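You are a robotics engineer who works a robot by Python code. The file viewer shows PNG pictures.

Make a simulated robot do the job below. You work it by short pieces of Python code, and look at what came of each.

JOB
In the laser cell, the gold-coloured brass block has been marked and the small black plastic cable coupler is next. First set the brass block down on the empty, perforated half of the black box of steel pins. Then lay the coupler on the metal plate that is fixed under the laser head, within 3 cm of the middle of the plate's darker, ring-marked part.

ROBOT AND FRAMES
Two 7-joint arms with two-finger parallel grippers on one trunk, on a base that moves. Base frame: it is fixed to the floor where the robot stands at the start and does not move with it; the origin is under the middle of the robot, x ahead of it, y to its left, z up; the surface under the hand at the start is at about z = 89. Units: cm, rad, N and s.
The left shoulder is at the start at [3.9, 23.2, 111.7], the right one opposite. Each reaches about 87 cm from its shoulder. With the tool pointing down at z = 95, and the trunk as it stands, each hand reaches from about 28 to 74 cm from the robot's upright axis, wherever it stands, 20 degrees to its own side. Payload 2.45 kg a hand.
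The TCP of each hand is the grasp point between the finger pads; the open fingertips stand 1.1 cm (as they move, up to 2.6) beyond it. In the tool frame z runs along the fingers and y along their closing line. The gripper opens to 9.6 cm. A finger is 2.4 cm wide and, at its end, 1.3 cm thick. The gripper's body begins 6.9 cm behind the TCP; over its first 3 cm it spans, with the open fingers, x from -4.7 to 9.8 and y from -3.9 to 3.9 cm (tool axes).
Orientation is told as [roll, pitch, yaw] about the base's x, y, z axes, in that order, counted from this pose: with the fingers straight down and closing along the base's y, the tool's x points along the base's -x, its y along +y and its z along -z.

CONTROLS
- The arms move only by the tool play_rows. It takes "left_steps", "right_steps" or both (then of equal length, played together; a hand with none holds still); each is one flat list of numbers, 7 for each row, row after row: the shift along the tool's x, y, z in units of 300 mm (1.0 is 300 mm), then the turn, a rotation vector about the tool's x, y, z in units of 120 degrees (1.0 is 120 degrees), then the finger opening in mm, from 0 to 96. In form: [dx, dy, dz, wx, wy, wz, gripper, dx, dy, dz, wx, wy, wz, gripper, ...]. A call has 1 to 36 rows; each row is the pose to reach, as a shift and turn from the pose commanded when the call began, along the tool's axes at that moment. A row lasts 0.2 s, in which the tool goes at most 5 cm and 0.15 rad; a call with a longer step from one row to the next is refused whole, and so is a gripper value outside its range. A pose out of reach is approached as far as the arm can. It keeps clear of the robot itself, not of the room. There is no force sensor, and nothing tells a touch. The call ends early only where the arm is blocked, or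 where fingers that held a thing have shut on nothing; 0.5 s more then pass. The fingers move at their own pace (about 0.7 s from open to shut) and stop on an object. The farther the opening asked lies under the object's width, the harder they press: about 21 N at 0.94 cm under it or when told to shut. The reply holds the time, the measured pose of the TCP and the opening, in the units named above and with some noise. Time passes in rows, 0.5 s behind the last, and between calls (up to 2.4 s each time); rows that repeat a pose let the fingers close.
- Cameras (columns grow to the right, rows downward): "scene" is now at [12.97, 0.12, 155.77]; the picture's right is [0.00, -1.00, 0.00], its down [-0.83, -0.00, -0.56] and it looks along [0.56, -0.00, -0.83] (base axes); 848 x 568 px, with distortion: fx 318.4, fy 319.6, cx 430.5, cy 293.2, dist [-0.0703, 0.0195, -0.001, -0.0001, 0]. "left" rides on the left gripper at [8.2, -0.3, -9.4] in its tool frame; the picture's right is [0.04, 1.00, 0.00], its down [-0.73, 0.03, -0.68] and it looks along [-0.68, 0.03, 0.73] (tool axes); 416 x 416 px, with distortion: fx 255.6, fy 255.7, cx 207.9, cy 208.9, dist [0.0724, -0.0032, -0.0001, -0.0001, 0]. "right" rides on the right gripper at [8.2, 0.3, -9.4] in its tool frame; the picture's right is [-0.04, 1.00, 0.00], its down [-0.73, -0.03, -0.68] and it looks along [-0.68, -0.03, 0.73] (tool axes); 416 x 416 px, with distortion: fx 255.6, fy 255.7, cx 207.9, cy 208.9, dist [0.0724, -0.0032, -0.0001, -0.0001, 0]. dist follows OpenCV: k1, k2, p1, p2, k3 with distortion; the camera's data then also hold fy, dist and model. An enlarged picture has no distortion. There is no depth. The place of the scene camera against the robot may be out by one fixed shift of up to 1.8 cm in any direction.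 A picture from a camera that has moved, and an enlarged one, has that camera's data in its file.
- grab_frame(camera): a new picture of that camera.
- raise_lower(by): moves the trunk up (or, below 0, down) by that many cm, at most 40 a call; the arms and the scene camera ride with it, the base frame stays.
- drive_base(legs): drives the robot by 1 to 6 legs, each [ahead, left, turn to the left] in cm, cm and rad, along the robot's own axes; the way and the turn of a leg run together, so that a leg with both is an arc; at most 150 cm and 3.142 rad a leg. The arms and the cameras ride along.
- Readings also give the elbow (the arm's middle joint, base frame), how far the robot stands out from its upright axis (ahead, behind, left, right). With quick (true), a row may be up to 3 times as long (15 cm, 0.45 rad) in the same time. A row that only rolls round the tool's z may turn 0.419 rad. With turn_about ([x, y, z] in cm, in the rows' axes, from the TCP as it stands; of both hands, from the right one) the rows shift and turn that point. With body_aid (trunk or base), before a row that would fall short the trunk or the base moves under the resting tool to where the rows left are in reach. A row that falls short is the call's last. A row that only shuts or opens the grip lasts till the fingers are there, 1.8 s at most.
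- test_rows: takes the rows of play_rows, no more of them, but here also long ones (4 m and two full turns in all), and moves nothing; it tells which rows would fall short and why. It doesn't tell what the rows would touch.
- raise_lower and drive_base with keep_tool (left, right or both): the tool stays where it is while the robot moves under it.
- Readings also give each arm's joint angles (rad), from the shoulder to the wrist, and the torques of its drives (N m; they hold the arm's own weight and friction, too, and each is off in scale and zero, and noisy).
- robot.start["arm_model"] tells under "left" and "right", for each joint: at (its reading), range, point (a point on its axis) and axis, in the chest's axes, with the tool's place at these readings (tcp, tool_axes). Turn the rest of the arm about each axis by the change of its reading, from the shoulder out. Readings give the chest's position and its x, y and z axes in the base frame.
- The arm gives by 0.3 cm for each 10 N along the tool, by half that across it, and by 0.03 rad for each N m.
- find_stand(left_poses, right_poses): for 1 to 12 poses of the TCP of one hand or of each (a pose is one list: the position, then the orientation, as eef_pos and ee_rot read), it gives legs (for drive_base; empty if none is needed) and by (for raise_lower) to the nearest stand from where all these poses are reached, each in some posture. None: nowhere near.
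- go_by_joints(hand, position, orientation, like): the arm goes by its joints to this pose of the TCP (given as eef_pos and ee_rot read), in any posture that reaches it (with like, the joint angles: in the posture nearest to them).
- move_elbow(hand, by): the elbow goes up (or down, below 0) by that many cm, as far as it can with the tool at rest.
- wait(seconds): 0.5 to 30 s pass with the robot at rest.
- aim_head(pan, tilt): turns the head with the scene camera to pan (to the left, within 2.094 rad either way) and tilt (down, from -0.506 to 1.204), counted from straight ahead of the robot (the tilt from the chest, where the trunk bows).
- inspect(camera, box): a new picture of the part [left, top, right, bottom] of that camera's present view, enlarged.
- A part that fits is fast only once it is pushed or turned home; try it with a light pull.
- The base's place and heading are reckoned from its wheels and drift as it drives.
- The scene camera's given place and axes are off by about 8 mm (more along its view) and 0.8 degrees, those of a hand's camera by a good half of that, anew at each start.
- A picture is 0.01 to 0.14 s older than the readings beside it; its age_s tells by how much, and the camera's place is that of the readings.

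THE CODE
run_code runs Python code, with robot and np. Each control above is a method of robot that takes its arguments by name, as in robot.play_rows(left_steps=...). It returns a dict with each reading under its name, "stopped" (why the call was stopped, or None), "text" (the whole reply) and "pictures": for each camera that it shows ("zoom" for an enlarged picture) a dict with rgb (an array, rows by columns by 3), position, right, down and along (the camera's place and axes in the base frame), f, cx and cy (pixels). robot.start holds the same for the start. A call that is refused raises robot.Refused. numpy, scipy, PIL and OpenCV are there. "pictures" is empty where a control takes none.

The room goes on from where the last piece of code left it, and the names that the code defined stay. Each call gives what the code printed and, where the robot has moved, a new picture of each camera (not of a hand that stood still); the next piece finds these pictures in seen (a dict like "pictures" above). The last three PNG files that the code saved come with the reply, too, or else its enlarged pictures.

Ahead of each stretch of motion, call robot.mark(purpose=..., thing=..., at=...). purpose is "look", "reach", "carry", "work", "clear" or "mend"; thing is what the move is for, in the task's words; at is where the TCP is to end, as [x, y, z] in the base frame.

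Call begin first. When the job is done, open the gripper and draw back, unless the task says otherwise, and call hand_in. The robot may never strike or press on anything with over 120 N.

Request:
begin()

```text
The code runs in /workdir/runs/start0.
t: 0.0
left_eef_pos: [43.45, 25.7, 117.58]
left_ee_rot: [-0.001, 0.002, 0.001]
left_grip_width: 9.62
left_joint angles: [2.157, 0.871, -1.431, 1.733, 2.005, -2.011, 0.986]
left_joint torques: [16.1, -2.62, 7.6, -2.4, 0.09, 0.06, -0.11]
left_elbow: [24.82, 47.41, 123.8]
right_eef_pos: [42.93, -14.0, 117.9]
right_ee_rot: [-0.002, 0.001, 0.0]
right_grip_width: 9.61
right_joint angles: [-0.625, 2.555, 1.237, 1.703, 2.279, -1.665, 1.03]
right_joint torques: [12.61, 0.7, 7.92, -3.04, 0.01, -0.01, 0.04]
right_elbow: [24.39, -39.55, 133.82]
trunk travel left (down, up): [-28.5, 28.1]
robot x, y, heading: [0.06, -0.13, 0.002]
stands out: [48.7, 27.7, 54.9, 47.3]
chest position: [2.33, 0.1, 111.71]
chest axes: [[0.9957, -0.0001, -0.0927], [0.0, 1.0, -0.0007], [0.0927, 0.0007, 0.9957]]
head pan, tilt: [0.0, 0.977]
at 0 s; pictures: scene, right, left
```

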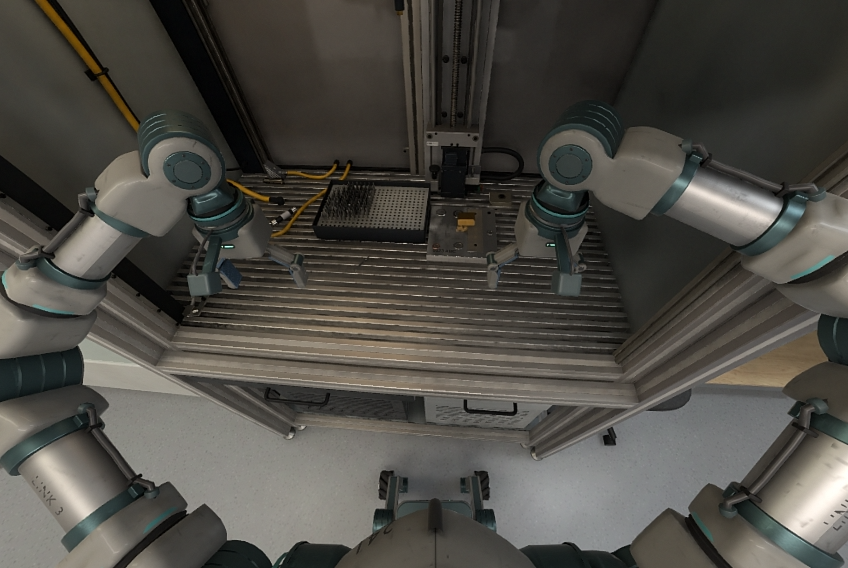

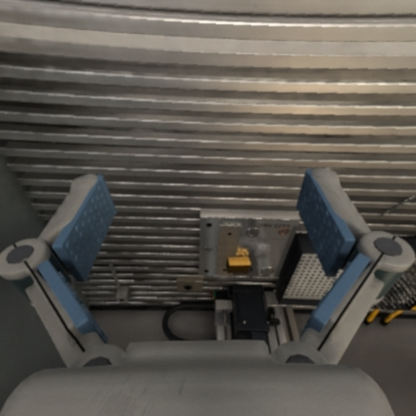

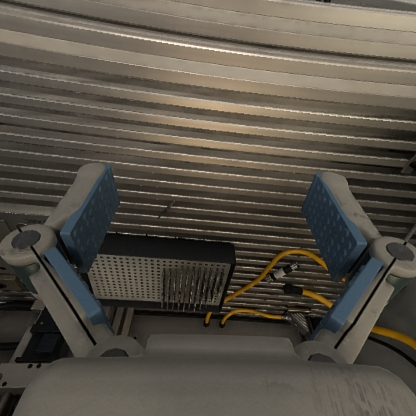

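```python
print(robot.start.keys())
for k,v in robot.start['pictures'].items():
    print(k,{a:b for a,b in v.items() if a!='rgb'})
print(robot.start['arm_model'])
z1=robot.inspect(camera='scene',box=[400,130,540,280])
z2=robot.inspect(camera='scene',box=[230,140,440,280])
z3=robot.inspect(camera='scene',box=[150,240,400,400])
```

```text
dict_keys(['stopped', 'text', 't', 'left_eef_pos', 'left_ee_rot', 'left_grip_width', 'left_joint angles', 'left_joint torques', 'left_elbow', 'right_eef_pos', 'right_ee_rot', 'right_grip_width', 'right_joint angles', 'right_joint torques', 'right_elbow', 'trunk travel left (down, up)', 'robot x, y, heading', 'stands out', 'chest position', 'chest axes', 'head pan, tilt', 'pictures', 'arm_model'])
scene {'position': array([1.2970e+01, 1.2000e-01, 1.5577e+02]), 'right': array([ 2.e-04, -1.e+00,  7.e-04]), 'down': array([-8.314e-01, -6.000e-04, -5.557e-01]), 'along': array([ 5.557e-01, -5.000e-04, -8.314e-01]), 'f': 318.4, 'cx': 430.5, 'cy': 293.2, 'fy': 319.6, 'dist': array([-0.0703,  0.0195, -0.001 , -0.0001,  0.    ]), 'model': 'radial', 'age_s': 0.041}
right {'position': array([ 34.81, -13.68, 127.37]), 'right': array([ 4.060e-02,  9.992e-01, -3.000e-04]), 'down': array([ 0.7353, -0.0297,  0.6771]), 'along': array([ 0.6765, -0.0278, -0.7359]), 'f': 255.6, 'cx': 207.9, 'cy': 208.9, 'fy': 255.7, 'dist': array([ 0.0724, -0.0032, -0.0001, -0.0001,  0.    ]), 'model': 'radial', 'age_s': 0.03}
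left {'position': array([ 35.34,  25.33, 126.91]), 'right': array([-0.0417,  0.9991, -0.0015]), 'down': array([0.734 , 0.0316, 0.6784]), 'along': array([ 0.6778,  0.0272, -0.7347]), 'f': 255.6, 'cx': 207.9, 'cy': 208.9, 'fy': 255.7, 'dist': array([ 0.0724, -0.0032, -0.0001, -0.0001,  0.    ]), 'model': 'radial', 'age_s': 0.041}
{'left': {'at': [2.15723, 0.87092, -1.4303, 1.73294, 2.00469, -2.01132, 0.98576], 'range': [[-1.15192, 2.96706], [-0.40143, 2.56563], [-2.56563, 2.56563], [0.03491, 2.51327], [-2.86234, 2.86234], [-2.00713, 2.00713], [-3.00197, 3.00197]], 'point': [[1.54, 16.06, 0.11], [1.54, 23.16, 0.11], [7.05, 31.03, 3.81], [21.58, 47.46, 14.07], [28.1, 41.81, 20.2], [37.96, 25.58, 30.38], [38.48, 25.58, 24.9]], 'axis': [[0.0001, -1.0, -0.0007], [-0.5567, -0.0006, 0.8307], [-0.535, -0.7647, -0.3591], [0.6401, -0.0896, -0.763], [-0.4577, 0.7532, -0.4724], [-0.829, -0.5536, -0.0794], [-0.0955, 0.0002, 0.9954]], 'slides': [False, False, False, False, False, False, False], 'tcp': [39.93, 25.58, 9.81], 'tool_axes': [[-0.9954, -0.0017, -0.0955], [-0.0016, 1.0, -0.0003], [0.0955, -0.0002, -0.9954]]}, 'right': {'at': [-0.62396, 2.55551, 1.23726, 1.70344, 2.27888, -1.66574, 1.02957], 'range': [[-1.15192, 2.96706], [-0.40143, 2.56563], [-2.56563, 2.56563], [0.03491, 2.51327], [-2.86234, 2.86234], [-2.00713, 2.00713], [-3.00197, 3.00197]], 'point': [[1.54, -16.22, 0.08], [1.54, -23.32, 0.08], [6.53, -29.02, 7.06], [19.89, -39.92, 24.05], [26.66, -32.62, 27.65], [37.45, -14.24, 30.75], [37.98, -14.24, 25.28]], 'axis': [[0.0001, -1.0, -0.0007], [-0.8139, -0.0005, 0.5811], [0.4841, -0.5535, 0.6777], [-0.6638, 0.2723, 0.6966], [0.5011, 0.8533, 0.144], [0.8535, -0.5148, 0.0809], [0.095, 0.0011, -0.9955]], 'slides': [False, False, False, False, False, False, False], 'tcp': [39.42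, -14.22, 10.18], 'tool_axes': [[-0.9955, -0.0004, -0.095], [-0.0005, 1.0, 0.001], [0.095, 0.0011, -0.9955]]}}
at 0 s; pictures: 002_zoom.png, 003_zoom.png, 004_zoom.png
```

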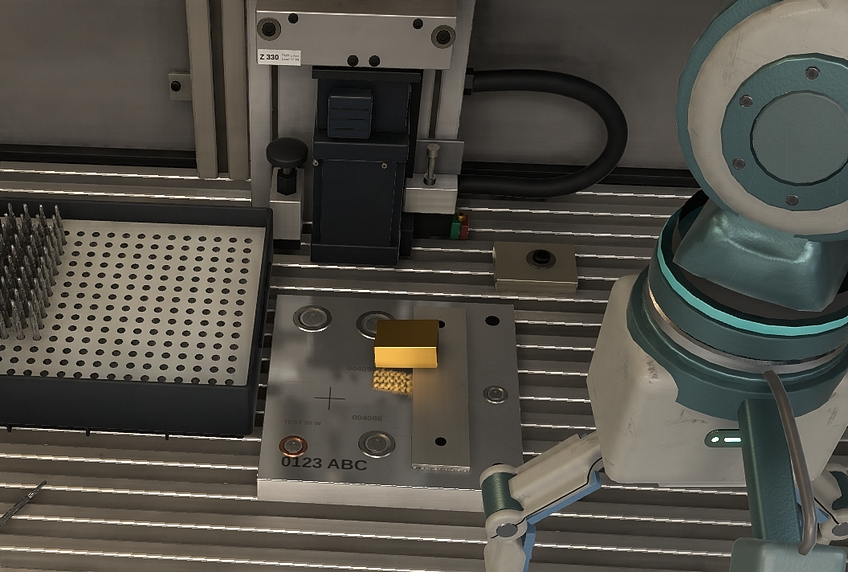

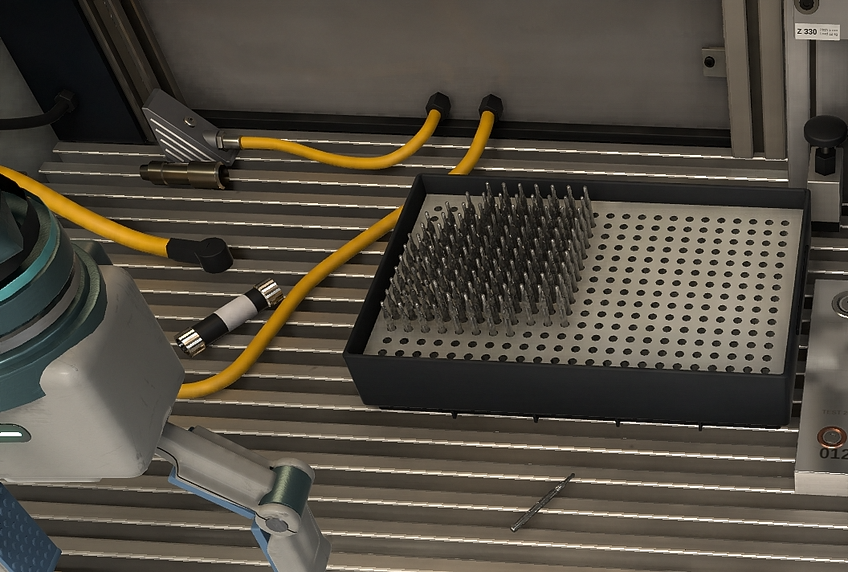

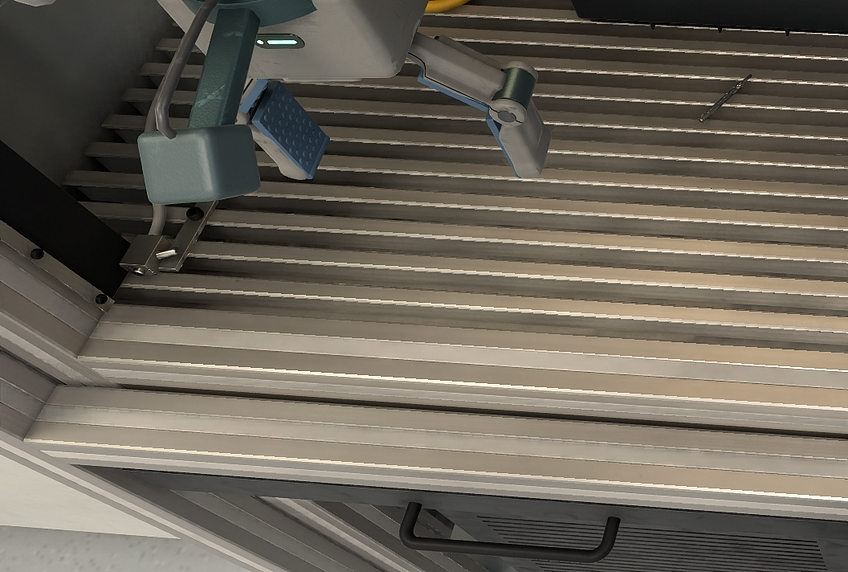

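```python
zc=robot.inspect(camera='scene',box=[250,160,320,240])
zl=robot.inspect(camera='left',box=[240,230,340,340])
zr=robot.inspect(camera='right',box=[180,195,320,345])
for z in (zc,zl,zr):
    print({a:b for a,b in z['pictures']['zoom'].items() if a!='rgb'}, z['pictures']['zoom']['rgb'].shape)
```

```text
{'position': array([1.2970e+01, 1.2000e-01, 1.5577e+02]), 'right': array([ 2.e-04, -1.e+00,  7.e-04]), 'down': array([-8.314e-01, -6.000e-04, -5.557e-01]), 'along': array([ 5.557e-01, -5.000e-04, -8.314e-01]), 'f': 2187.9, 'cx': 1447.1, 'cy': 939.1, 'age_s': 0.041} (572, 848, 3)
{'position': array([ 35.34,  25.33, 126.91]), 'right': array([-0.0417,  0.9991, -0.0015]), 'down': array([0.734 , 0.0316, 0.6784]), 'along': array([ 0.6778,  0.0272, -0.7347]), 'f': 985.4, 'cx': -102.8, 'cy': -79.9, 'age_s': 0.041} (416, 416, 3)
{'position': array([ 34.81, -13.68, 127.37]), 'right': array([ 4.060e-02,  9.992e-01, -3.000e-04]), 'down': array([ 0.7353, -0.0297,  0.6771]), 'along': array([ 0.6765, -0.0278, -0.7359]), 'f': 722.1, 'cx': 91.1, 'cy': 39.1, 'age_s': 0.03} (416, 416, 3)
at 0 s; pictures: 005_zoom.png, 006_zoom.png, 007_zoom.png
```

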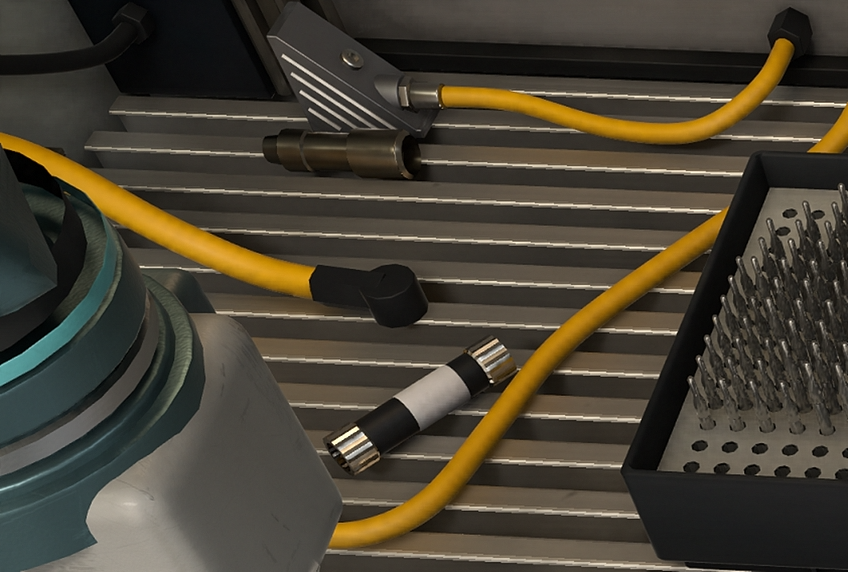

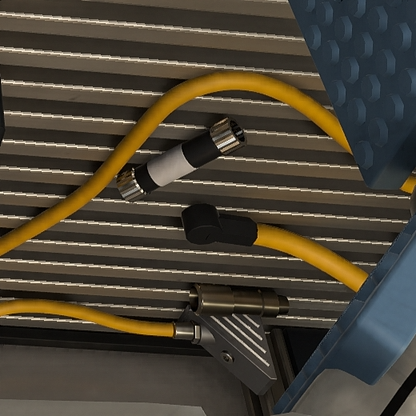

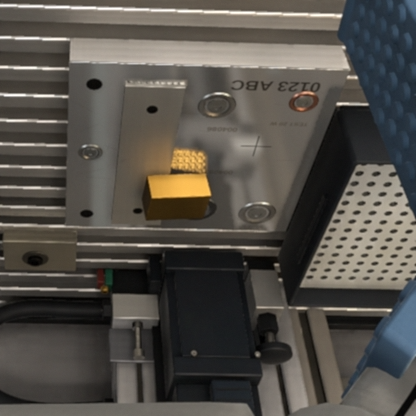

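```python
def P(z): return z['pictures']['zoom']
def ray(p,u,v):
    import cv2
    if 'dist' in p and p.get('dist') is not None:
        K=np.array([[p['f'],0,p['cx']],[0,p.get('fy',p['f']),p['cy']],[0,0,1.]])
        x,y=cv2.undistortPoints(np.array([[[u,v]]],float),K,np.array(p['dist'],float))[0,0]
    else:
        x=(u-p['cx'])/p['f']; y=(v-p['cy'])/p['f']
    d=np.array(p['along'])+x*np.array(p['right'])+y*np.array(p['down'])
    return np.array(p['position'],float),d/np.linalg.norm(d)
def onz(p,u,v,z):
    o,d=ray(p,u,v); return o+d*(z-o[2])/d[2]
def tri(*obs):
    A=np.zeros((3,3));b=np.zeros(3);R=[]
    for p,u,v in obs:
        o,d=ray(p,u,v);M=np.eye(3)-np.outer(d,d);A+=M;b+=M@o;R.append((o,M))
    x=np.linalg.solve(A,b)
    return np.round(x,2),[round(float(np.linalg.norm(M@(x-o))),2) for o,M in R]
def proj(p,X):
    import cv2
    X=np.array(X,float)-p['position']
    c=np.array([X@p['right'],X@p['down'],X@p['along']])
    x,y=c[0]/c[2],c[1]/c[2]
    if 'dist' in p:
        k1,k2,p1,p2,k3=p['dist'];r2=x*x+y*y;s=1+k1*r2+k2*r2*r2
        x,y=x*s+2*p1*x*y+p2*(r2+2*x*x),y*s+p1*(r2+2*y*y)+2*p2*x*y
    return np.array([p['f']*x+p['cx'],p.get('fy',p['f'])*y+p['cy']])
zb=robot.inspect(camera='scene',box=[420,200,505,270])
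zb2=robot.inspect(camera='right',box=[195,205,300,290])
zb3=robot.inspect(camera='left',box=[0,200,200,400])
print('coupler ends',tri((P(zc),492,361),(P(zl),129,185)),tri((P(zc),353,449),(P(zl),227,135)))
print('elbow plug',tri((P(zc),388,280),(P(zl),205,235)))
```

```text
coupler ends (array([80.61, 38.8 , 97.04]), [1.14, 1.14]) (array([74.04, 41.92, 98.46]), [1.1, 1.1])
elbow plug (array([83.6 , 43.28, 98.34]), [1.09, 1.09])
at 0 s; pictures: 008_zoom.png, 009_zoom.png, 010_zoom.png
```

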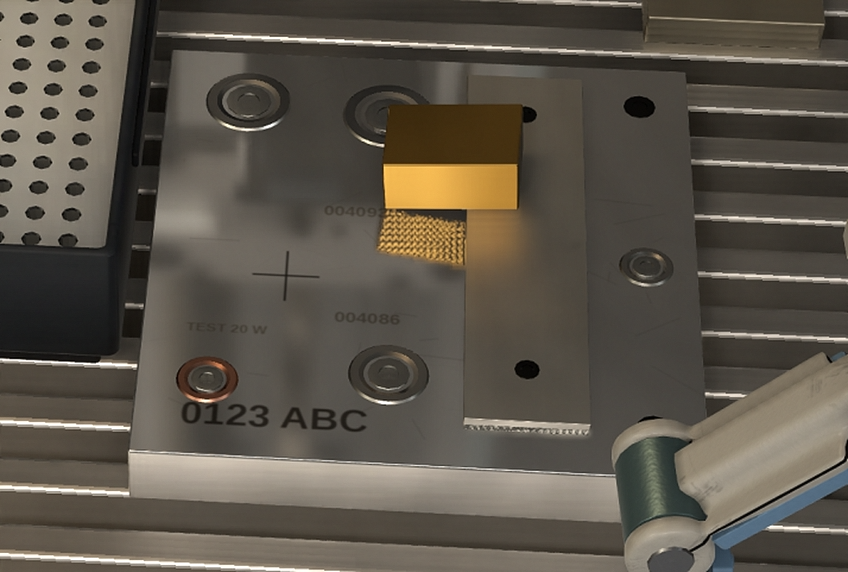

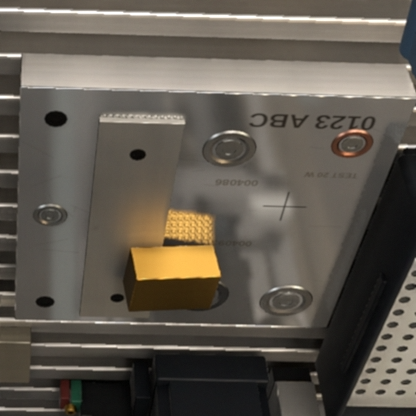

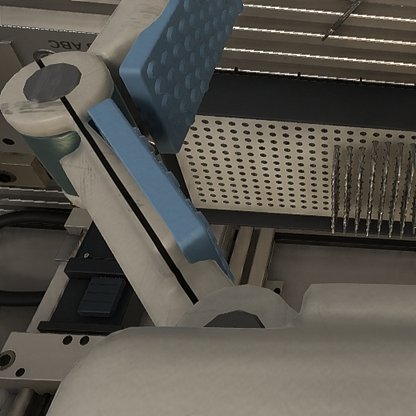

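```python
S=P(zb);R=P(zb2)
pairs={'cross':((286,276),(284,206)),'copper':((207,379),(352,143)),'ringFR':((388,373),(229,148)),'ringBL':((247,101),(286,300)),'ringR':((646,266),(50,214)),
'holeBR':((639,106),(45,302)),'striphole':((526,369),(138,154)),'plateFL':((129,451),(412,98)),'plateBL':((172,51),(327,327)),'plateBR':((686,72),(16,317)),
'blkTFL':((384,164),(221,277)),'blkTFR':((517,164),(135,280)),'blkTBL':((389,105),(210,309)),'blkTBR':((522,104),(129,311)),'blkBFL':((385,208),(215,245)),'blkBFR':((517,208),(131,247)),
'stripFL':((465,418),(185,122)),'stripFR':((590,424),(100,120))}
for k,(a,b) in pairs.items():
    print(k,tri((S,*a),(R,*b)))
zr3=robot.inspect(camera='right',box=[270,170,416,330])
zl3=robot.inspect(camera='left',box=[70,180,250,340])
zs3=robot.inspect(camera='scene',box=[305,170,440,275])
```

```text
cross (array([71.27, -4.2 , 97.24]), [0.84, 0.84])
copper (array([67.64, -1.62, 96.63]), [0.92, 0.92])
ringFR (array([66.91, -7.12, 97.54]), [0.81, 0.81])
ringBL (array([79.23, -3.15, 97.09]), [0.75, 0.75])
ringR (array([ 68.69, -14.8 ,  99.83]), [0.54, 0.54])
holeBR (array([ 75.8 , -15.35,  99.55]), [0.44, 0.44])
striphole (array([ 65.65, -11.07,  98.98]), [0.75, 0.75])
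plateFL (array([65.73,  0.82, 95.68]), [1.04, 1.04])
plateBL (array([81.74, -0.69, 97.08]), [0.79, 0.79])
plateBR (array([ 77.24, -16.9 ,  99.52]), [0.3, 0.3])
blkTFL (array([73.32, -7.21, 99.78]), [0.7, 0.7])
blkTFR (array([ 72.21, -11.16, 100.71]), [0.63, 0.63])
blkTBL (array([75.96, -7.51, 99.75]), [0.68, 0.68])
blkTBR (array([ 74.65, -11.44, 100.79]), [0.53, 0.53])
blkBFL (array([73.1 , -7.32, 98.15]), [0.7, 0.7])
blkBFR (array([ 71.95, -11.28,  99.13]), [0.61, 0.61])
stripFL (array([64.38, -9.2 , 98.35]), [0.8, 0.8])
stripFR (array([ 63.08, -12.64,  99.46]), [0.73, 0.73])
at 0 s; pictures: 011_zoom.png, 012_zoom.png, 013_zoom.png
```

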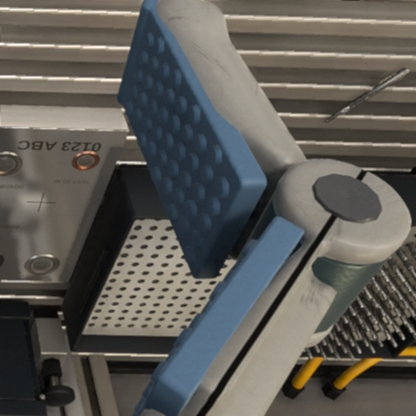

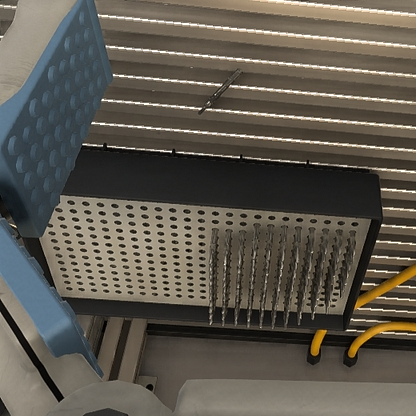

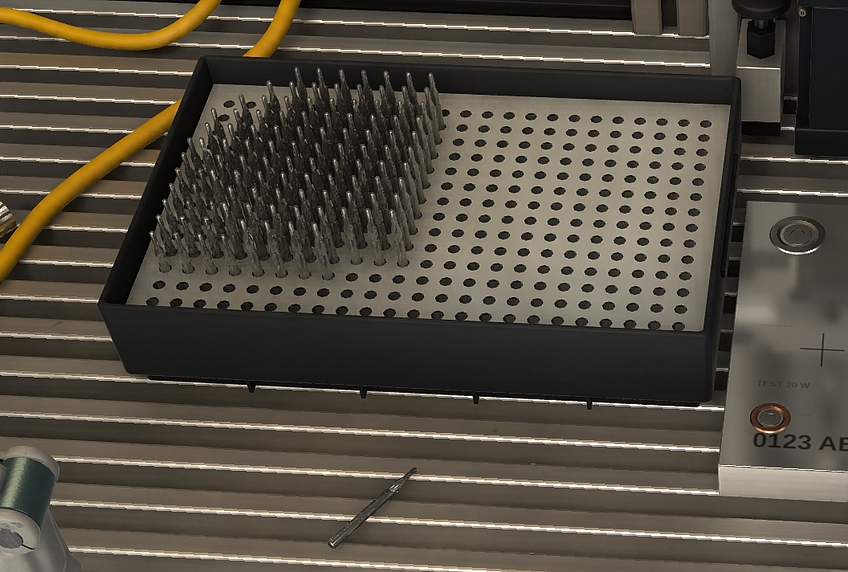

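```python
from scipy.optimize import least_squares
from scipy.spatial.transform import Rotation as Rot
print(tri((P(zl3),199,113),(P(zr3),328,120)),tri((P(zl3),241,70),(P(zr3),408,70)))
print(tri((P(zl3),314,360),(P(zr3),291,392)),tri((P(zl3),352,366),(P(zr3),334,397)))
OBS=[] # (name, camid, pic,u,v)
for k,(a,b) in pairs.items():
    OBS+= [(k,'s',S,*a),(k,'r',R,*b)]
OBS+=[('pinA','s',P(zs3),415,469),('pinA','l',P(zl3),199,113),('pinA','r',P(zr3),328,120),
('pinB','s',P(zs3),331,545),('pinB','l',P(zl3),241,70),('pinB','r',P(zr3),408,70),
('gl1','s',P(z2),490,105),('gl1','l',P(zl3),314,359),('gl1','r',P(zr3),292,391),
('gl2','s',P(z2),438,104),('gl2','l',P(zl3),352,365),('gl2','r',P(zr3),335,396),
('boxTFL','s',P(zs3),99,303),('boxTFL','l',P(zl3),382,222),
('boxTBL','s',P(zs3),202,56),('boxTBL','l',P(zl3),347,331),
('boxBFL','s',P(zs3),128,373),('boxBFL','l',P(zl3),378,174),
('boxTBR','s',P(zs3),740,77),('boxTBR','r',P(zr3),71,352),
('cpA','s',P(zc),492,361),('cpA','l',P(zl),129,185),('cpB','s',P(zc),353,449),('cpB','l',P(zl),227,135),
('screw','s',P(zc),352,58),('screw','l',P(zl),227,357),
('trayBR','s',P(zs3),730,105),('trayBR','r',P(zr3),82,334),
]
LEVEL=[['cross','copper','ringFR','ringBL','ringR','holeBR','plateFL','plateBL','plateBR'],['blkTFL','blkTFR','blkTBL','blkTBR'],['stripFL','stripFR','striphole'],['pinA','pinB'],['gl1','gl2'],['boxTFL','boxTBL','boxTBR'],['cpA','cpB']]
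def corr(p,e):
    # e: camera-frame translation (cm) and rotation (rad)
    q=dict(p);M=np.array([p['right'],p['down'],p['along']]).T
    q['position']=np.array(p['position'])+M@e[:3]
    M2=M@Rot.from_rotvec(e[3:]).as_matrix()
    q['right'],q['down'],q['along']=M2.T
    return q
def bundle(OBS,LEVEL,extra=None,verbose=True):
    names=sorted({o[0] for o in OBS},key=lambda n:[o[0] for o in OBS].index(n));cams=['s','l','r']
    X0=[]
    for n in names:
        o=[o for o in OBS if o[0]==n][0];X0.append(onz(o[2],o[3],o[4],93))
    x0=np.r_[np.zeros(18),np.ravel(X0)]
    def un(x): return {c:x[6*i:6*i+6] for i,c in enumerate(cams)},{n:x[18+3*i:21+3*i] for i,n in enumerate(names)}
    def f(x):
        E,X=un(x);r=[]
        for n,c,p,u,v in OBS:
            r+=list((proj(corr(p,E[c]),X[n])-[u,v])/max(1.2,p['f']*0.001))
        for g in LEVEL:
            z=np.array([X[n][2] for n in g]);r+=list((z-z.mean())/0.1)
        r+=list(E['s']/np.array([1,1,1.2,.01,.01,.01]))
        for c in 'lr': r+=list(E[c]/np.array([.3,.3,.4,.006,.006,.006]))
        if extra: r+=list(extra(E,X))
        return np.array(r)
    s=least_squares(f,x0,loss='soft_l1',x_scale='jac')
    E,X=un(s.x)
    C=np.linalg.inv(s.jac.T@s.jac);sE,sX=un(np.sqrt(np.diag(C)))
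    if verbose:
        print('cost',s.cost)
        for c in cams: print(c,np.round(E[c],3))
        for n in names: print(n,np.round(X[n],2),np.round(sX[n],2))
    return E,X
E,X=bundle(OBS,LEVEL)
```

```text
(array([70.4 , 17.05, 92.03]), [0.02, 0.02]) (array([65.8 , 20.67, 91.9 ]), [0.06, 0.06])
(array([110.95,  28.02,  94.3 ]), [0.27, 0.27]) (array([111.66,  32.83,  94.64]), [0.29, 0.29])
cost 19.078274806357193
s [-0.323 -0.712  0.292  0.017 -0.006  0.005]
l [-0.002  0.072  0.179  0.006  0.001  0.   ]
r [-0.037 -0.129 -0.241 -0.002 -0.001 -0.005]
cross [76.81 -3.35 93.66] [0.75 0.34 0.64]
copper [72.06 -0.61 93.66] [0.67 0.32 0.64]
ringFR [72.27 -6.56 93.65] [0.68 0.34 0.64]
ringBL [85.49 -2.22 93.64] [0.89 0.36 0.65]
ringR [ 77.14 -15.55  93.64] [0.77 0.42 0.65]
holeBR [ 85.18 -16.15  93.65] [0.9  0.45 0.65]
striphole [ 72.11 -11.04  94.03] [0.73 0.37 0.66]
plateFL [69.07  1.76 93.61] [0.64 0.32 0.65]
plateBL [88.24  0.5  93.68] [0.94 0.36 0.65]
plateBR [ 86.82 -17.96  93.64] [0.94 0.48 0.65]
blkTFL [79.57 -6.67 96.07] [0.8  0.36 0.63]
blkTFR [ 79.63 -11.16  96.09] [0.82 0.39 0.63]
blkTBL [82.52 -7.03 96.07] [0.85 0.37 0.63]
blkTBR [ 82.5  -11.47  96.11] [0.86 0.4  0.63]
blkBFL [79.52 -6.79 94.09] [0.86 0.36 0.7 ]
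blkBFR [ 79.41 -11.29  94.18] [0.9  0.39 0.72]
stripFL [69.93 -8.88 94.03] [0.69 0.35 0.66]
stripFR [ 69.67 -12.89  94.02] [0.69 0.38 0.67]
pinA [70.35 17.13 91.8 ] [0.64 0.34 0.64]
pinB [65.64 20.7  91.76] [0.58 0.35 0.64]
gl1 [110.16  28.09  94.22] [1.5  0.56 0.81]
gl2 [110.72  32.76  94.3 ] [1.53 0.63 0.81]
boxTFL [76.47 32.43 97.46] [0.8  0.49 0.67]
boxTBL [96.18 30.95 97.42] [1.14 0.53 0.67]
boxBFL [76.25 32.39 92.76] [0.9  0.51 0.8 ]
boxTBR [94.    0.81 97.43] [1.06 0.36 0.66]
cpA [87.98 41.92 92.89] [1.32 0.73 0.94]
cpB [82.58 46.52 92.87] [1.21 0.82 0.95]
screw [107.25  52.74  94.82] [1.87 1.06 1.01]
trayBR [91.82  1.43 97.12] [1.17 0.37 0.79]
at 0 s; pictures: none, as the robot has not moved
```

```python
LEVEL=[g for g in LEVEL if 'blkTFL' not in g]+[['blkTFL','blkTBL'],['blkTFR','blkTBR']]
OBS=[o for o in OBS if o[0]!='trayBR']
OBS+=[('hdScrL','s',P(z1),316,162),('hdScrL','r',P(zr),257,354),('hdScrR','s',P(z1),385,165),('hdScrR','r',P(zr),193,353),
('hdBL','s',P(z1),310,262),('hdBL','r',P(zr),241,252),('hdBR','s',P(z1),398,266),('hdBR','r',P(zr),165,251),
('knob','s',P(z1),287,151),('knob','r',P(zr),274,353),('clamp','s',P(z1),541,257),('clamp','r',P(zr),35,260)]
E,X=bundle(OBS,LEVEL)
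sc=corr(robot.start['pictures']['scene'],E['s'])
for n,uv in {'Lpost':(178,327),'Lpost2':(165,350),'Lpost3':(155,370),'Rpost':(613,355),'Rpost2':(622,380),'Rpost3':(637,403)}.items():
    print(n,onz(sc,*uv,91.5).round(1),onz(sc,*uv,89).round(1))
print('feet',onz(sc,290,437,0),onz(sc,535,458,0),'wheels',onz(sc,386,471,8),onz(sc,482,471,8))
for L,Rr in [(None,[[81,-9,95,0,0,0],[85,8,98,0,0,0]]),([[85,44,93,0,0,-0.7],[78,-4,95,0,0,-0.7]],None),([[85,44,93,0,-0.35,-0.7],[78,-4,95,0,-0.35,-0.7]],None)]:
    kw={}
    if L: kw['left_poses']=L
    if Rr: kw['right_poses']=Rr
    print(robot.find_stand(**kw)['text'])
a=robot.inspect(camera='scene',box=[0,150,300,450]);b=robot.inspect(camera='scene',box=[560,130,848,450]);c=robot.inspect(camera='scene',box=[260,360,600,568])
zPL,zPR,zBase=a,b,c
```

```text
cost 16.788935178364177
s [-0.346 -0.707  0.292  0.018 -0.005  0.004]
l [-0.003  0.069  0.184  0.006  0.001  0.   ]
r [-0.039 -0.124 -0.248 -0.002 -0.002 -0.005]
cross [76.81 -3.35 93.66] [0.74 0.34 0.64]
copper [72.06 -0.61 93.66] [0.67 0.32 0.64]
ringFR [72.28 -6.56 93.65] [0.68 0.34 0.64]
ringBL [85.5  -2.22 93.64] [0.88 0.35 0.64]
ringR [ 77.16 -15.55  93.64] [0.76 0.42 0.64]
holeBR [ 85.19 -16.16  93.65] [0.89 0.45 0.65]
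striphole [ 72.13 -11.05  94.02] [0.72 0.37 0.66]
plateFL [69.07  1.76 93.6 ] [0.63 0.32 0.64]
plateBL [88.25  0.5  93.67] [0.93 0.36 0.64]
plateBR [ 86.84 -17.97  93.64] [0.93 0.47 0.65]
blkTFL [79.72 -6.67 95.97] [0.8  0.36 0.63]
blkTFR [ 79.44 -11.16  96.23] [0.84 0.39 0.66]
blkTBL [82.68 -7.02 95.96] [0.86 0.37 0.64]
blkTBR [ 82.32 -11.47  96.25] [0.88 0.39 0.65]
blkBFL [79.53 -6.79 94.08] [0.85 0.36 0.69]
blkBFR [ 79.42 -11.3   94.18] [0.89 0.39 0.72]
stripFL [69.94 -8.88 94.03] [0.68 0.35 0.66]
stripFR [ 69.68 -12.89  94.02] [0.68 0.38 0.66]
pinA [70.35 17.12 91.8 ] [0.64 0.34 0.63]
pinB [65.64 20.69 91.76] [0.58 0.35 0.63]
gl1 [110.15  28.08  94.22] [1.48 0.56 0.8 ]
gl2 [110.7   32.75  94.31] [1.51 0.62 0.8 ]
boxTFL [76.47 32.42 97.47] [0.79 0.49 0.66]
boxTBL [96.17 30.95 97.42] [1.13 0.52 0.67]
boxBFL [76.24 32.39 92.76] [0.89 0.5  0.8 ]
boxTBR [94.01  0.81 97.43] [1.05 0.36 0.66]
cpA [87.97 41.91 92.89] [1.3  0.72 0.94]
cpB [82.57 46.51 92.87] [1.19 0.81 0.94]
screw [107.24  52.73  94.82] [1.84 1.04 1.  ]
hdScrL [ 94.    -2.53 101.49] [1.05 0.37 0.62]
hdScrR [ 93.52  -7.77 101.55] [1.06 0.4  0.62]
hdBL [94.59 -2.31 91.78] [1.19 0.38 0.81]
hdBR [92.99 -9.44 92.55] [1.2  0.42 0.82]
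knob [98.06 -0.33 99.7 ] [1.2  0.38 0.69]
clamp [ 93.88 -21.24  92.7 ] [1.37 0.57 0.91]
Lpost [48.8 61.3 91.5] [50.2 63.7 89. ]
Lpost2 [42.9 61.7 91.5] [44.  64.1 89. ]
Lpost3 [38.1 61.8 91.5] [39.  64.2 89. ]
Rpost [ 41.6 -39.5  91.5] [ 42.7 -41.   89. ]
Rpost2 [ 35.9 -39.7  91.5] [ 36.8 -41.2  89. ]
Rpost3 [ 31.1 -41.2  91.5] [ 31.7 -42.8  89. ]
feet [41.12203491 66.73672227  0.        ] [ 3.24105281e+01 -4.52411552e+01  2.84217094e-14] wheels [26.91953703 19.85262578  8.        ] [ 26.84692629 -19.97239762   8.        ]
legs: [[7.5, 7.5, 0.0], [0.0, 0.0, 1.047]]
by: 0.0
legs: [[15.0, 22.5, 0.0], [0.0, 0.0, -1.571]]
by: 0.0
legs: [[7.5, 22.5, 0.0], [0.0, 0.0, -1.047]]
by: 0.0
at 0 s; pictures: scene, 017_zoom.png, 018_zoom.png, 019_zoom.png
```

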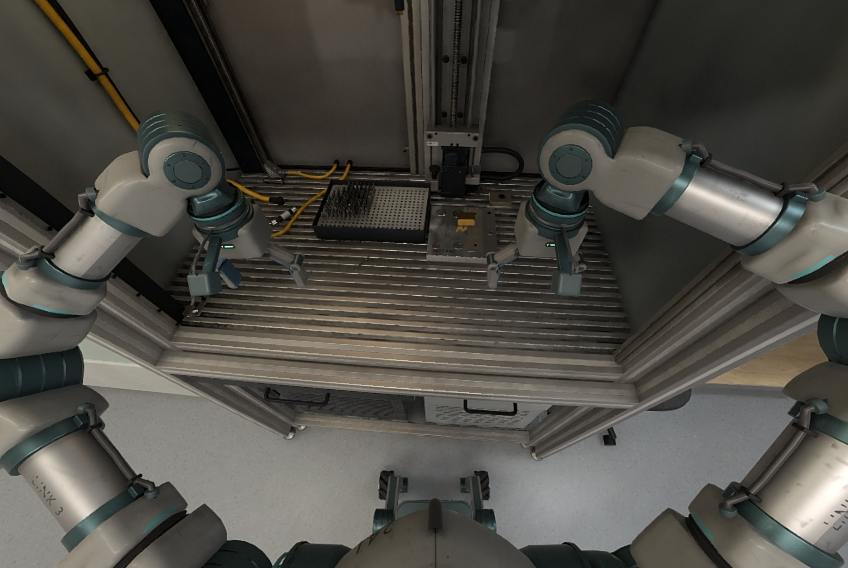

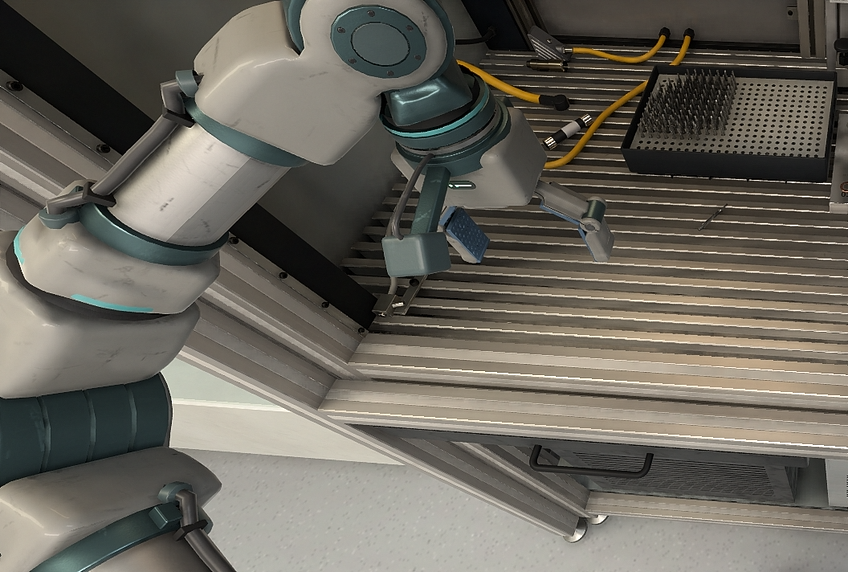

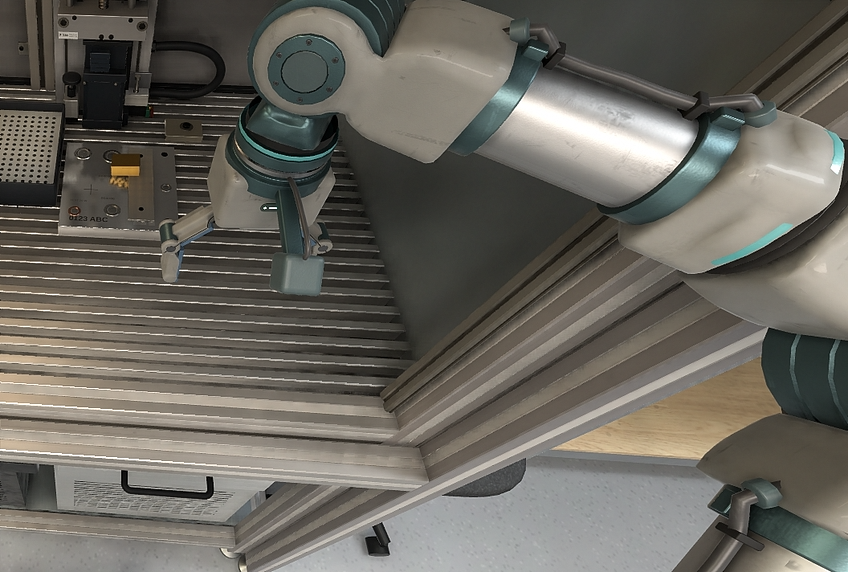

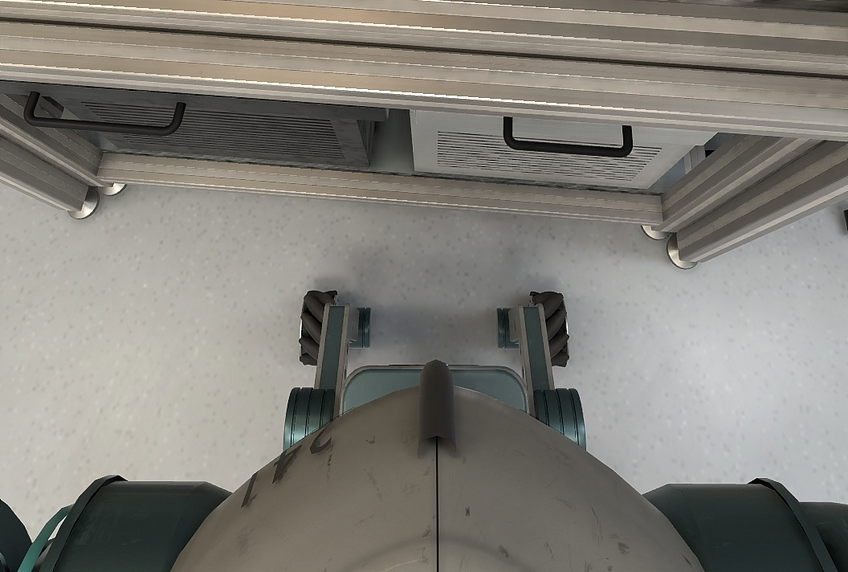

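```python
np.set_printoptions(precision=2,suppress=True)
B=corr(P(zBase),E['s'])
for n,uv,zs in [('footLi',(114,185),[1]),('footLo',(84,203),[1]),('footRi',(657,226),[1]),('footRo',(683,251),[1]),('barL',(100,180),[4,8,12]),('barM',(430,206),[4,8,12]),('barR',(662,224),[4,8,12]),('wheelL',(320,290),[6]),('wheelR',(550,291),[6]),('wheelLside',(300,330),[10]),('wheelRside',(569,330),[10]),('wheelLback',(315,365),[6]),('handle',(570,152),[40,55,70])]:
    print(n,[onz(B,*uv,z) for z in zs])
PR=corr(P(zPR),E['s']);PL=corr(P(zPL),E['s'])
for n,p,uv in [('R1',PR,(382,397)),('R2',PR,(400,425)),('R3',PR,(420,447)),('R4',PR,(428,483)),('L1',PL,(368,332)),('L2',PL,(348,362)),('L3',PL,(335,379)),('L4',PL,(318,412)),('Lwall',PL,(340,263)),('Lwall2',PL,(470,62))]:
    print(n,[onz(p,*uv,z) for z in (91.5,89,86)])
C=corr(P(zc),E['s']);CL=corr(P(zl),E['l'])
print('cable',[onz(C,*uv,92.3)[:2] for uv in [(345,535),(400,520),(440,492),(475,448),(515,398),(560,343),(620,292)]])
print('cableL',[onz(CL,*uv,92.3)[:2] for uv in [(340,135),(290,98),(235,80),(190,88),(155,115),(125,150),(90,192)]])
print('coupler',[onz(C,*uv,92.8)[:2] for uv in [(338,457),(505,352),(395,397),(420,430),(446,365),(471,398)]])
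print('plug',[onz(C,*uv,92.5)[:2] for uv in [(400,322),(428,300),(315,300)]])
AM=robot.start['arm_model']
def fk(h,q):
    m=AM[h];Rm=np.eye(3);t=np.zeros(3);pts=[]
    for i in range(7):
        p=np.array(m['point'][i]);a=np.array(m['axis'][i]);a=a/np.linalg.norm(a)
        pts.append(Rm@p+t)
        Ri=Rot.from_rotvec(a*(q[i]-m['at'][i])).as_matrix()
        t=t+Rm@(p-Ri@p);Rm=Rm@Ri
    return Rm@np.array(m['tcp'])+t,Rm@np.array(m['tool_axes']).T,np.array(pts)
for e in (0.035,0.2,0.4,0.6,0.8,1.0):
    q=list(AM['left']['at']);q[3]=e;_,_,pts=fk('left',q);print(e,np.linalg.norm(pts[5]-pts[1]))
R0=np.diag([-1.,1,-1])
def Rm(rpy): return Rot.from_euler('xyz',rpy).as_matrix()@R0
def rows_from(p0,r0,poses):
    out=[]
    for p,r,g in poses:
        out+=list(r0.T@(np.array(p)-p0)/30)+list(Rot.from_matrix(r0.T@r).as_rotvec()/(2*np.pi/3))+[g]
    return [float(v) for v in out]
st=robot.start
pl=np.array(st['left_eef_pos']);rl=Rm(st['left_ee_rot'])
for tgt,rpy in [([74,37,94.5],[0,-0.6,-0.63]),([78,37,94.5],[0,-0.6,-0.63]),([84,37,94.5],[0,-0.6,-0.63])]:
    print(Rm(rpy)[:,2],robot.test_rows(left_steps=rows_from(pl,rl,[(tgt,Rm(rpy),40)]))['text'])
```

```text
footLi [array([45.78, 61.99,  1.  ])]
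footLo [array([42.54, 67.  ,  1.  ])]
footRi [array([ 38.35, -42.29,   1.  ])]
footRo [array([ 34.12, -46.35,   1.  ])]
barL [array([46.07, 63.7 ,  4.  ]), array([45.22, 62.03,  8.  ]), array([44.36, 60.37, 12.  ])]
barM [array([41.36,  0.46,  4.  ]), array([40.63,  0.46,  8.  ]), array([39.9 ,  0.46, 12.  ])]
barR [array([ 38.21, -42.44,   4.  ]), array([ 37.56, -41.31,   8.  ]), array([ 36.92, -40.18,  12.  ])]
wheelL [array([27.42, 19.77,  6.  ])]
wheelR [array([ 27.23, -20.43,   6.  ])]
wheelLside [array([21.26, 22.12, 10.  ])]
wheelRside [array([ 21.23, -22.48,  10.  ])]
wheelLback [array([16.5 , 19.74,  6.  ])]
handle [array([ 42.2 , -20.39,  40.  ]), array([ 38.52, -17.69,  55.  ]), array([ 34.83, -14.99,  70.  ])]
R1 [array([ 41.59, -39.67,  91.5 ]), array([ 42.67, -41.23,  89.  ]), array([ 43.97, -43.1 ,  86.  ])]
R2 [array([ 37.88, -40.65,  91.5 ]), array([ 38.82, -42.24,  89.  ]), array([ 39.94, -44.16,  86.  ])]
R3 [array([ 35.12, -42.08,  91.5 ]), array([ 35.95, -43.73,  89.  ]), array([ 36.94, -45.71,  86.  ])]
R4 [array([ 30.88, -41.41,  91.5 ]), array([ 31.54, -43.03,  89.  ]), array([ 32.34, -44.98,  86.  ])]
L1 [array([49.25, 60.88, 91.5 ]), array([50.63, 63.23, 89.  ]), array([52.28, 66.04, 86.  ])]
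L2 [array([45.04, 61.4 , 91.5 ]), array([46.25, 63.77, 89.  ]), array([47.71, 66.61, 86.  ])]
L3 [array([42.77, 61.89, 91.5 ]), array([43.9 , 64.27, 89.  ]), array([45.25, 67.13, 86.  ])]
L4 [array([38.6, 61.8, 91.5]), array([39.56, 64.18, 89.  ]), array([40.72, 67.04, 86.  ])]
Lwall [array([60.16, 69.89, 91.5 ]), array([61.96, 72.58, 89.  ]), array([64.12, 75.82, 86.  ])]
Lwall2 [array([105.67,  68.39,  91.5 ]), array([109.24,  71.02,  89.  ]), array([113.52,  74.19,  86.  ])]
cable [array([78.16, 45.78]), array([79.01, 43.77]), array([80.63, 42.55]), array([83.25, 41.76]), array([86.34, 40.82]), array([89.87, 39.7 ]), array([93.28, 37.8 ])]
cableL [array([83.04, 53.55]), array([79.67, 49.5 ]), array([78.2 , 45.94]), array([79.01, 43.61]), array([81.58, 42.19]), array([85.11, 41.15]), array([89.75, 39.84])]
coupler [array([82.2 , 47.03]), array([88.7 , 41.65]), array([85.87, 45.65]), array([83.81, 44.04]), array([87.88, 44.  ]), array([85.78, 42.39])]
plug [array([91.08, 46.98]), array([92.55, 46.14]), array([92.59, 51.19])]
0.035 66.09677595521994
0.2 66.27895341927953
0.4 65.89638738841542
0.6 64.85646540335632
0.8 63.169630145945604
1.0 60.852828006882426
[ 0.46 -0.33 -0.83] every row is in reach
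[ 0.46 -0.33 -0.83] left hand would fall short: row 1 (row 1: the arm is stretched; short by 1.9 cm and 0.035 rad; the last pose is in reach with the trunk moved by -10.0 cm; with body_aid the robot looks for a place from which the rows are in reach)
[ 0.46 -0.33 -0.83] left hand would fall short: row 1 (row 1: the arm is stretched; short by 9.4 cm and 0.175 rad; no clear posture reaches the last pose from here; it does with the base 20.0 cm ahead and 0.0 to the left; with body_aid the robot looks for a place from which the rows are in reach)
at 0 s; pictures: scene
```

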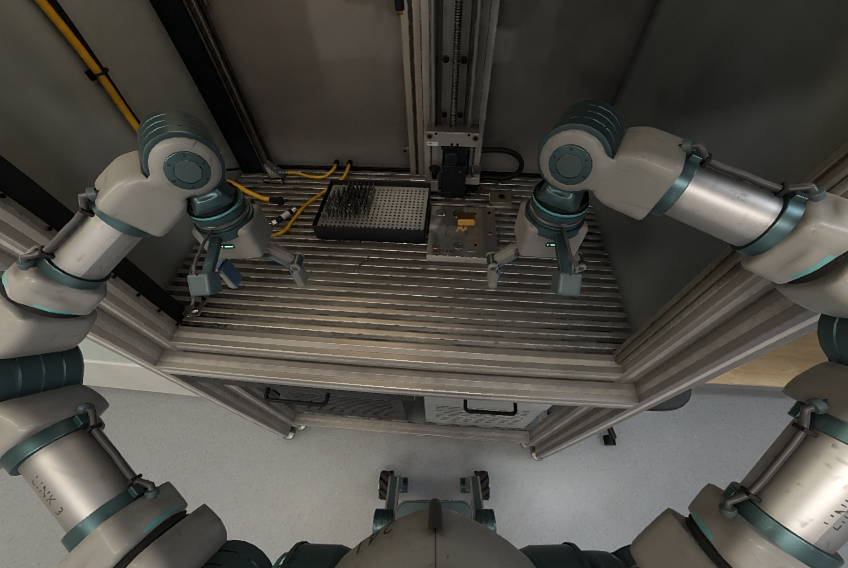

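```python
CH_P=np.array(st['chest position']);CH_R=np.array(st['chest axes']).T
def Rz(a): return Rot.from_euler('z',a).as_matrix()
def chest_at(bx,by,h): return Rz(h)@CH_P+[bx,by,0],Rz(h)@CH_R
def swivel(h,pts):
    s,e,w=pts[1],pts[3],pts[5];a=(w-s)/np.linalg.norm(w-s);o=e-s-a*((e-s)@a)
    out=np.cross([0,0,1],a);out/=np.linalg.norm(out);up=np.cross(a,out)
    if h=='right': out=-out
    return np.arctan2(o@up,o@out)
def ik(h,p,r,ch,sw,q0=None):
    cp,cr=ch;rng=np.array(AM[h]['range']);q0=np.clip(AM[h]['at'] if q0 is None else q0,rng[:,0]+.01,rng[:,1]-.01)
    def f(q):
        t,Rr,pts=fk(h,q);pts=pts@cr.T+cp
        return np.r_[cr@t+cp-p,20*Rot.from_matrix((cr@Rr).T@r).as_rotvec(),2*(swivel(h,pts)-sw),0.01*(q-q0)]
    s=least_squares(f,q0,bounds=(rng[:,0],rng[:,1]))
    pts=fk(h,s.x)[2]@cr.T+cp
    return s.x,np.linalg.norm(s.fun[:6]),pts
for h in ('left','right'): print(h,swivel(h,fk(h,AM[h]['at'])[2]@CH_R.T+CH_P))
ch=chest_at(11,12,-0.075)
for h,p,rpy in [('left',[80,47,106],[0,-.38,-.69]),('left',[83.7,45.7,94.8],[0,-.38,-.69]),('left',[76.2,-4,97],[0,-.38,-.3]),('right',[75,-9,106],[0,-.45,-.08]),('right',[80.3,-9,97],[0,-.45,-.08]),('right',[82.3,8.5,99],[0,-.45,.15]),('right',[82,8.5,103],[0,-.45,.15]),('right',[66,-20,110],[0,-.45,0])]:
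    for sw in (0.3,0.9,1.2):
        q,err,pts=ik(h,np.array(p),Rm(rpy),ch,sw)
        print(h,p,sw,q,round(err,2),'elbow',pts[3],'d',np.linalg.norm(pts[5]-pts[1]).round(1))
```

```text
left -0.12557556668718037
right 0.41394547694724326
left [80, 47, 106] 0.3 [ 2.13  0.77 -2.08  0.95  2.12 -1.3  -0.52] 0.0 elbow [ 42.54  54.93 122.31] d 61.4
left [80, 47, 106] 0.9 [ 2.3   0.64 -2.57  0.95  2.54 -1.15 -0.67] 0.03 elbow [ 42.33  52.23 126.65] d 61.5
left [80, 47, 106] 1.2 [ 2.3   0.64 -2.57  0.95  2.54 -1.16 -0.67] 0.07 elbow [ 42.39  52.17 126.63] d 61.5
left [83.7, 45.7, 94.8] 0.3 [ 1.85  0.69 -1.96  0.8   2.07 -1.16 -0.6 ] 0.0 elbow [ 46.06  52.28 115.82] d 63.2
left [83.7, 45.7, 94.8] 0.9 [ 2.03  0.56 -2.57  0.8   2.64 -1.01 -0.77] 0.01 elbow [ 46.62  49.47 120.26] d 63.2
left [83.7, 45.7, 94.8] 1.2 [ 2.03  0.56 -2.57  0.79  2.65 -1.02 -0.77] 0.05 elbow [ 46.66  49.41 120.2 ] d 63.3
left [76.2, -4, 97] 0.3 [ 1.83 -0.2  -1.8   0.71  1.63 -1.24  0.71] 0.0 elbow [ 48.43  22.65 116.56] d 64.0
left [76.2, -4, 97] 0.9 [ 2.01 -0.3  -2.32  0.71  2.23 -1.03  0.63] 0.0 elbow [ 46.54  20.47 120.75] d 64.0
left [76.2, -4, 97] 1.2 [ 2.07 -0.37 -2.57  0.71  2.54 -0.96  0.54] 0.0 elbow [ 45.26  18.79 121.99] d 64.0
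right [75, -9, 106] 0.3 [-1.15  2.57  1.43  1.45  1.49 -1.32  0.9 ] 1.07 elbow [ 40.75 -29.73 121.12] d 53.4
right [75, -9, 106] 0.9 [-1.13  2.57  1.4   1.46  1.5  -1.3   0.9 ] 1.13 elbow [ 40.59 -29.73 121.57] d 53.3
right [75, -9, 106] 1.2 [-1.11  2.57  1.36  1.46  1.53 -1.27  0.91] 1.23 elbow [ 40.35 -29.73 122.21] d 53.2
right [80.3, -9, 97] 0.3 [-1.15  2.57  1.14  1.44  1.51 -0.93  0.91] 4.39 elbow [ 40.88 -29.94 120.28] d 53.7
right [80.3, -9, 97] 0.9 [-1.15  2.57  1.14  1.44  1.51 -0.93  0.91] 4.39 elbow [ 40.88 -29.95 120.28] d 53.7
right [80.3, -9, 97] 1.2 [-1.15  2.57  1.14  1.44  1.51 -0.93  0.91] 4.39 elbow [ 40.88 -29.95 120.28] d 53.7
right [82.3, 8.5, 99] 0.3 [-1.15  2.57  1.22  1.64  1.43 -0.71  0.92] 13.59 elbow [ 40.86 -29.87 120.5 ] d 49.6
right [82.3, 8.5, 99] 0.9 [-1.15  2.57  1.22  1.64  1.43 -0.71  0.92] 13.59 elbow [ 40.86 -29.87 120.49] d 49.6
right [82.3, 8.5, 99] 1.2 [-1.15  2.57  1.22  1.64  1.43 -0.71  0.92] 13.59 elbow [ 40.86 -29.87 120.49] d 49.6
right [82, 8.5, 103] 0.3 [-1.15  2.57  1.3   1.62  1.45 -0.78  0.89] 13.06 elbow [ 40.83 -29.8  120.74] d 49.9
right [82, 8.5, 103] 0.9 [-1.15  2.57  1.3   1.62  1.45 -0.78  0.89] 13.06 elbow [ 40.83 -29.8  120.73] d 49.9
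right [82, 8.5, 103] 1.2 [-1.15  2.57  1.3   1.62  1.45 -0.78  0.89] 13.06 elbow [ 40.83 -29.8  120.73] d 49.9
right [66, -20, 110] 0.3 [-0.73  2.28  1.04  1.72  1.75 -1.22  0.7 ] 0.0 elbow [ 30.2  -37.07 127.11] d 47.8
right [66, -20, 110] 0.9 [-0.39  2.57  0.45  1.72  2.18 -0.84  0.52] 0.01 elbow [ 27.91 -30.2  136.5 ] d 47.8
right [66, -20, 110] 1.2 [-0.39  2.57  0.44  1.72  2.18 -0.84  0.52] 0.04 elbow [ 27.87 -30.2  136.51] d 47.8
at 0 s; pictures: none, as the robot has not moved
```

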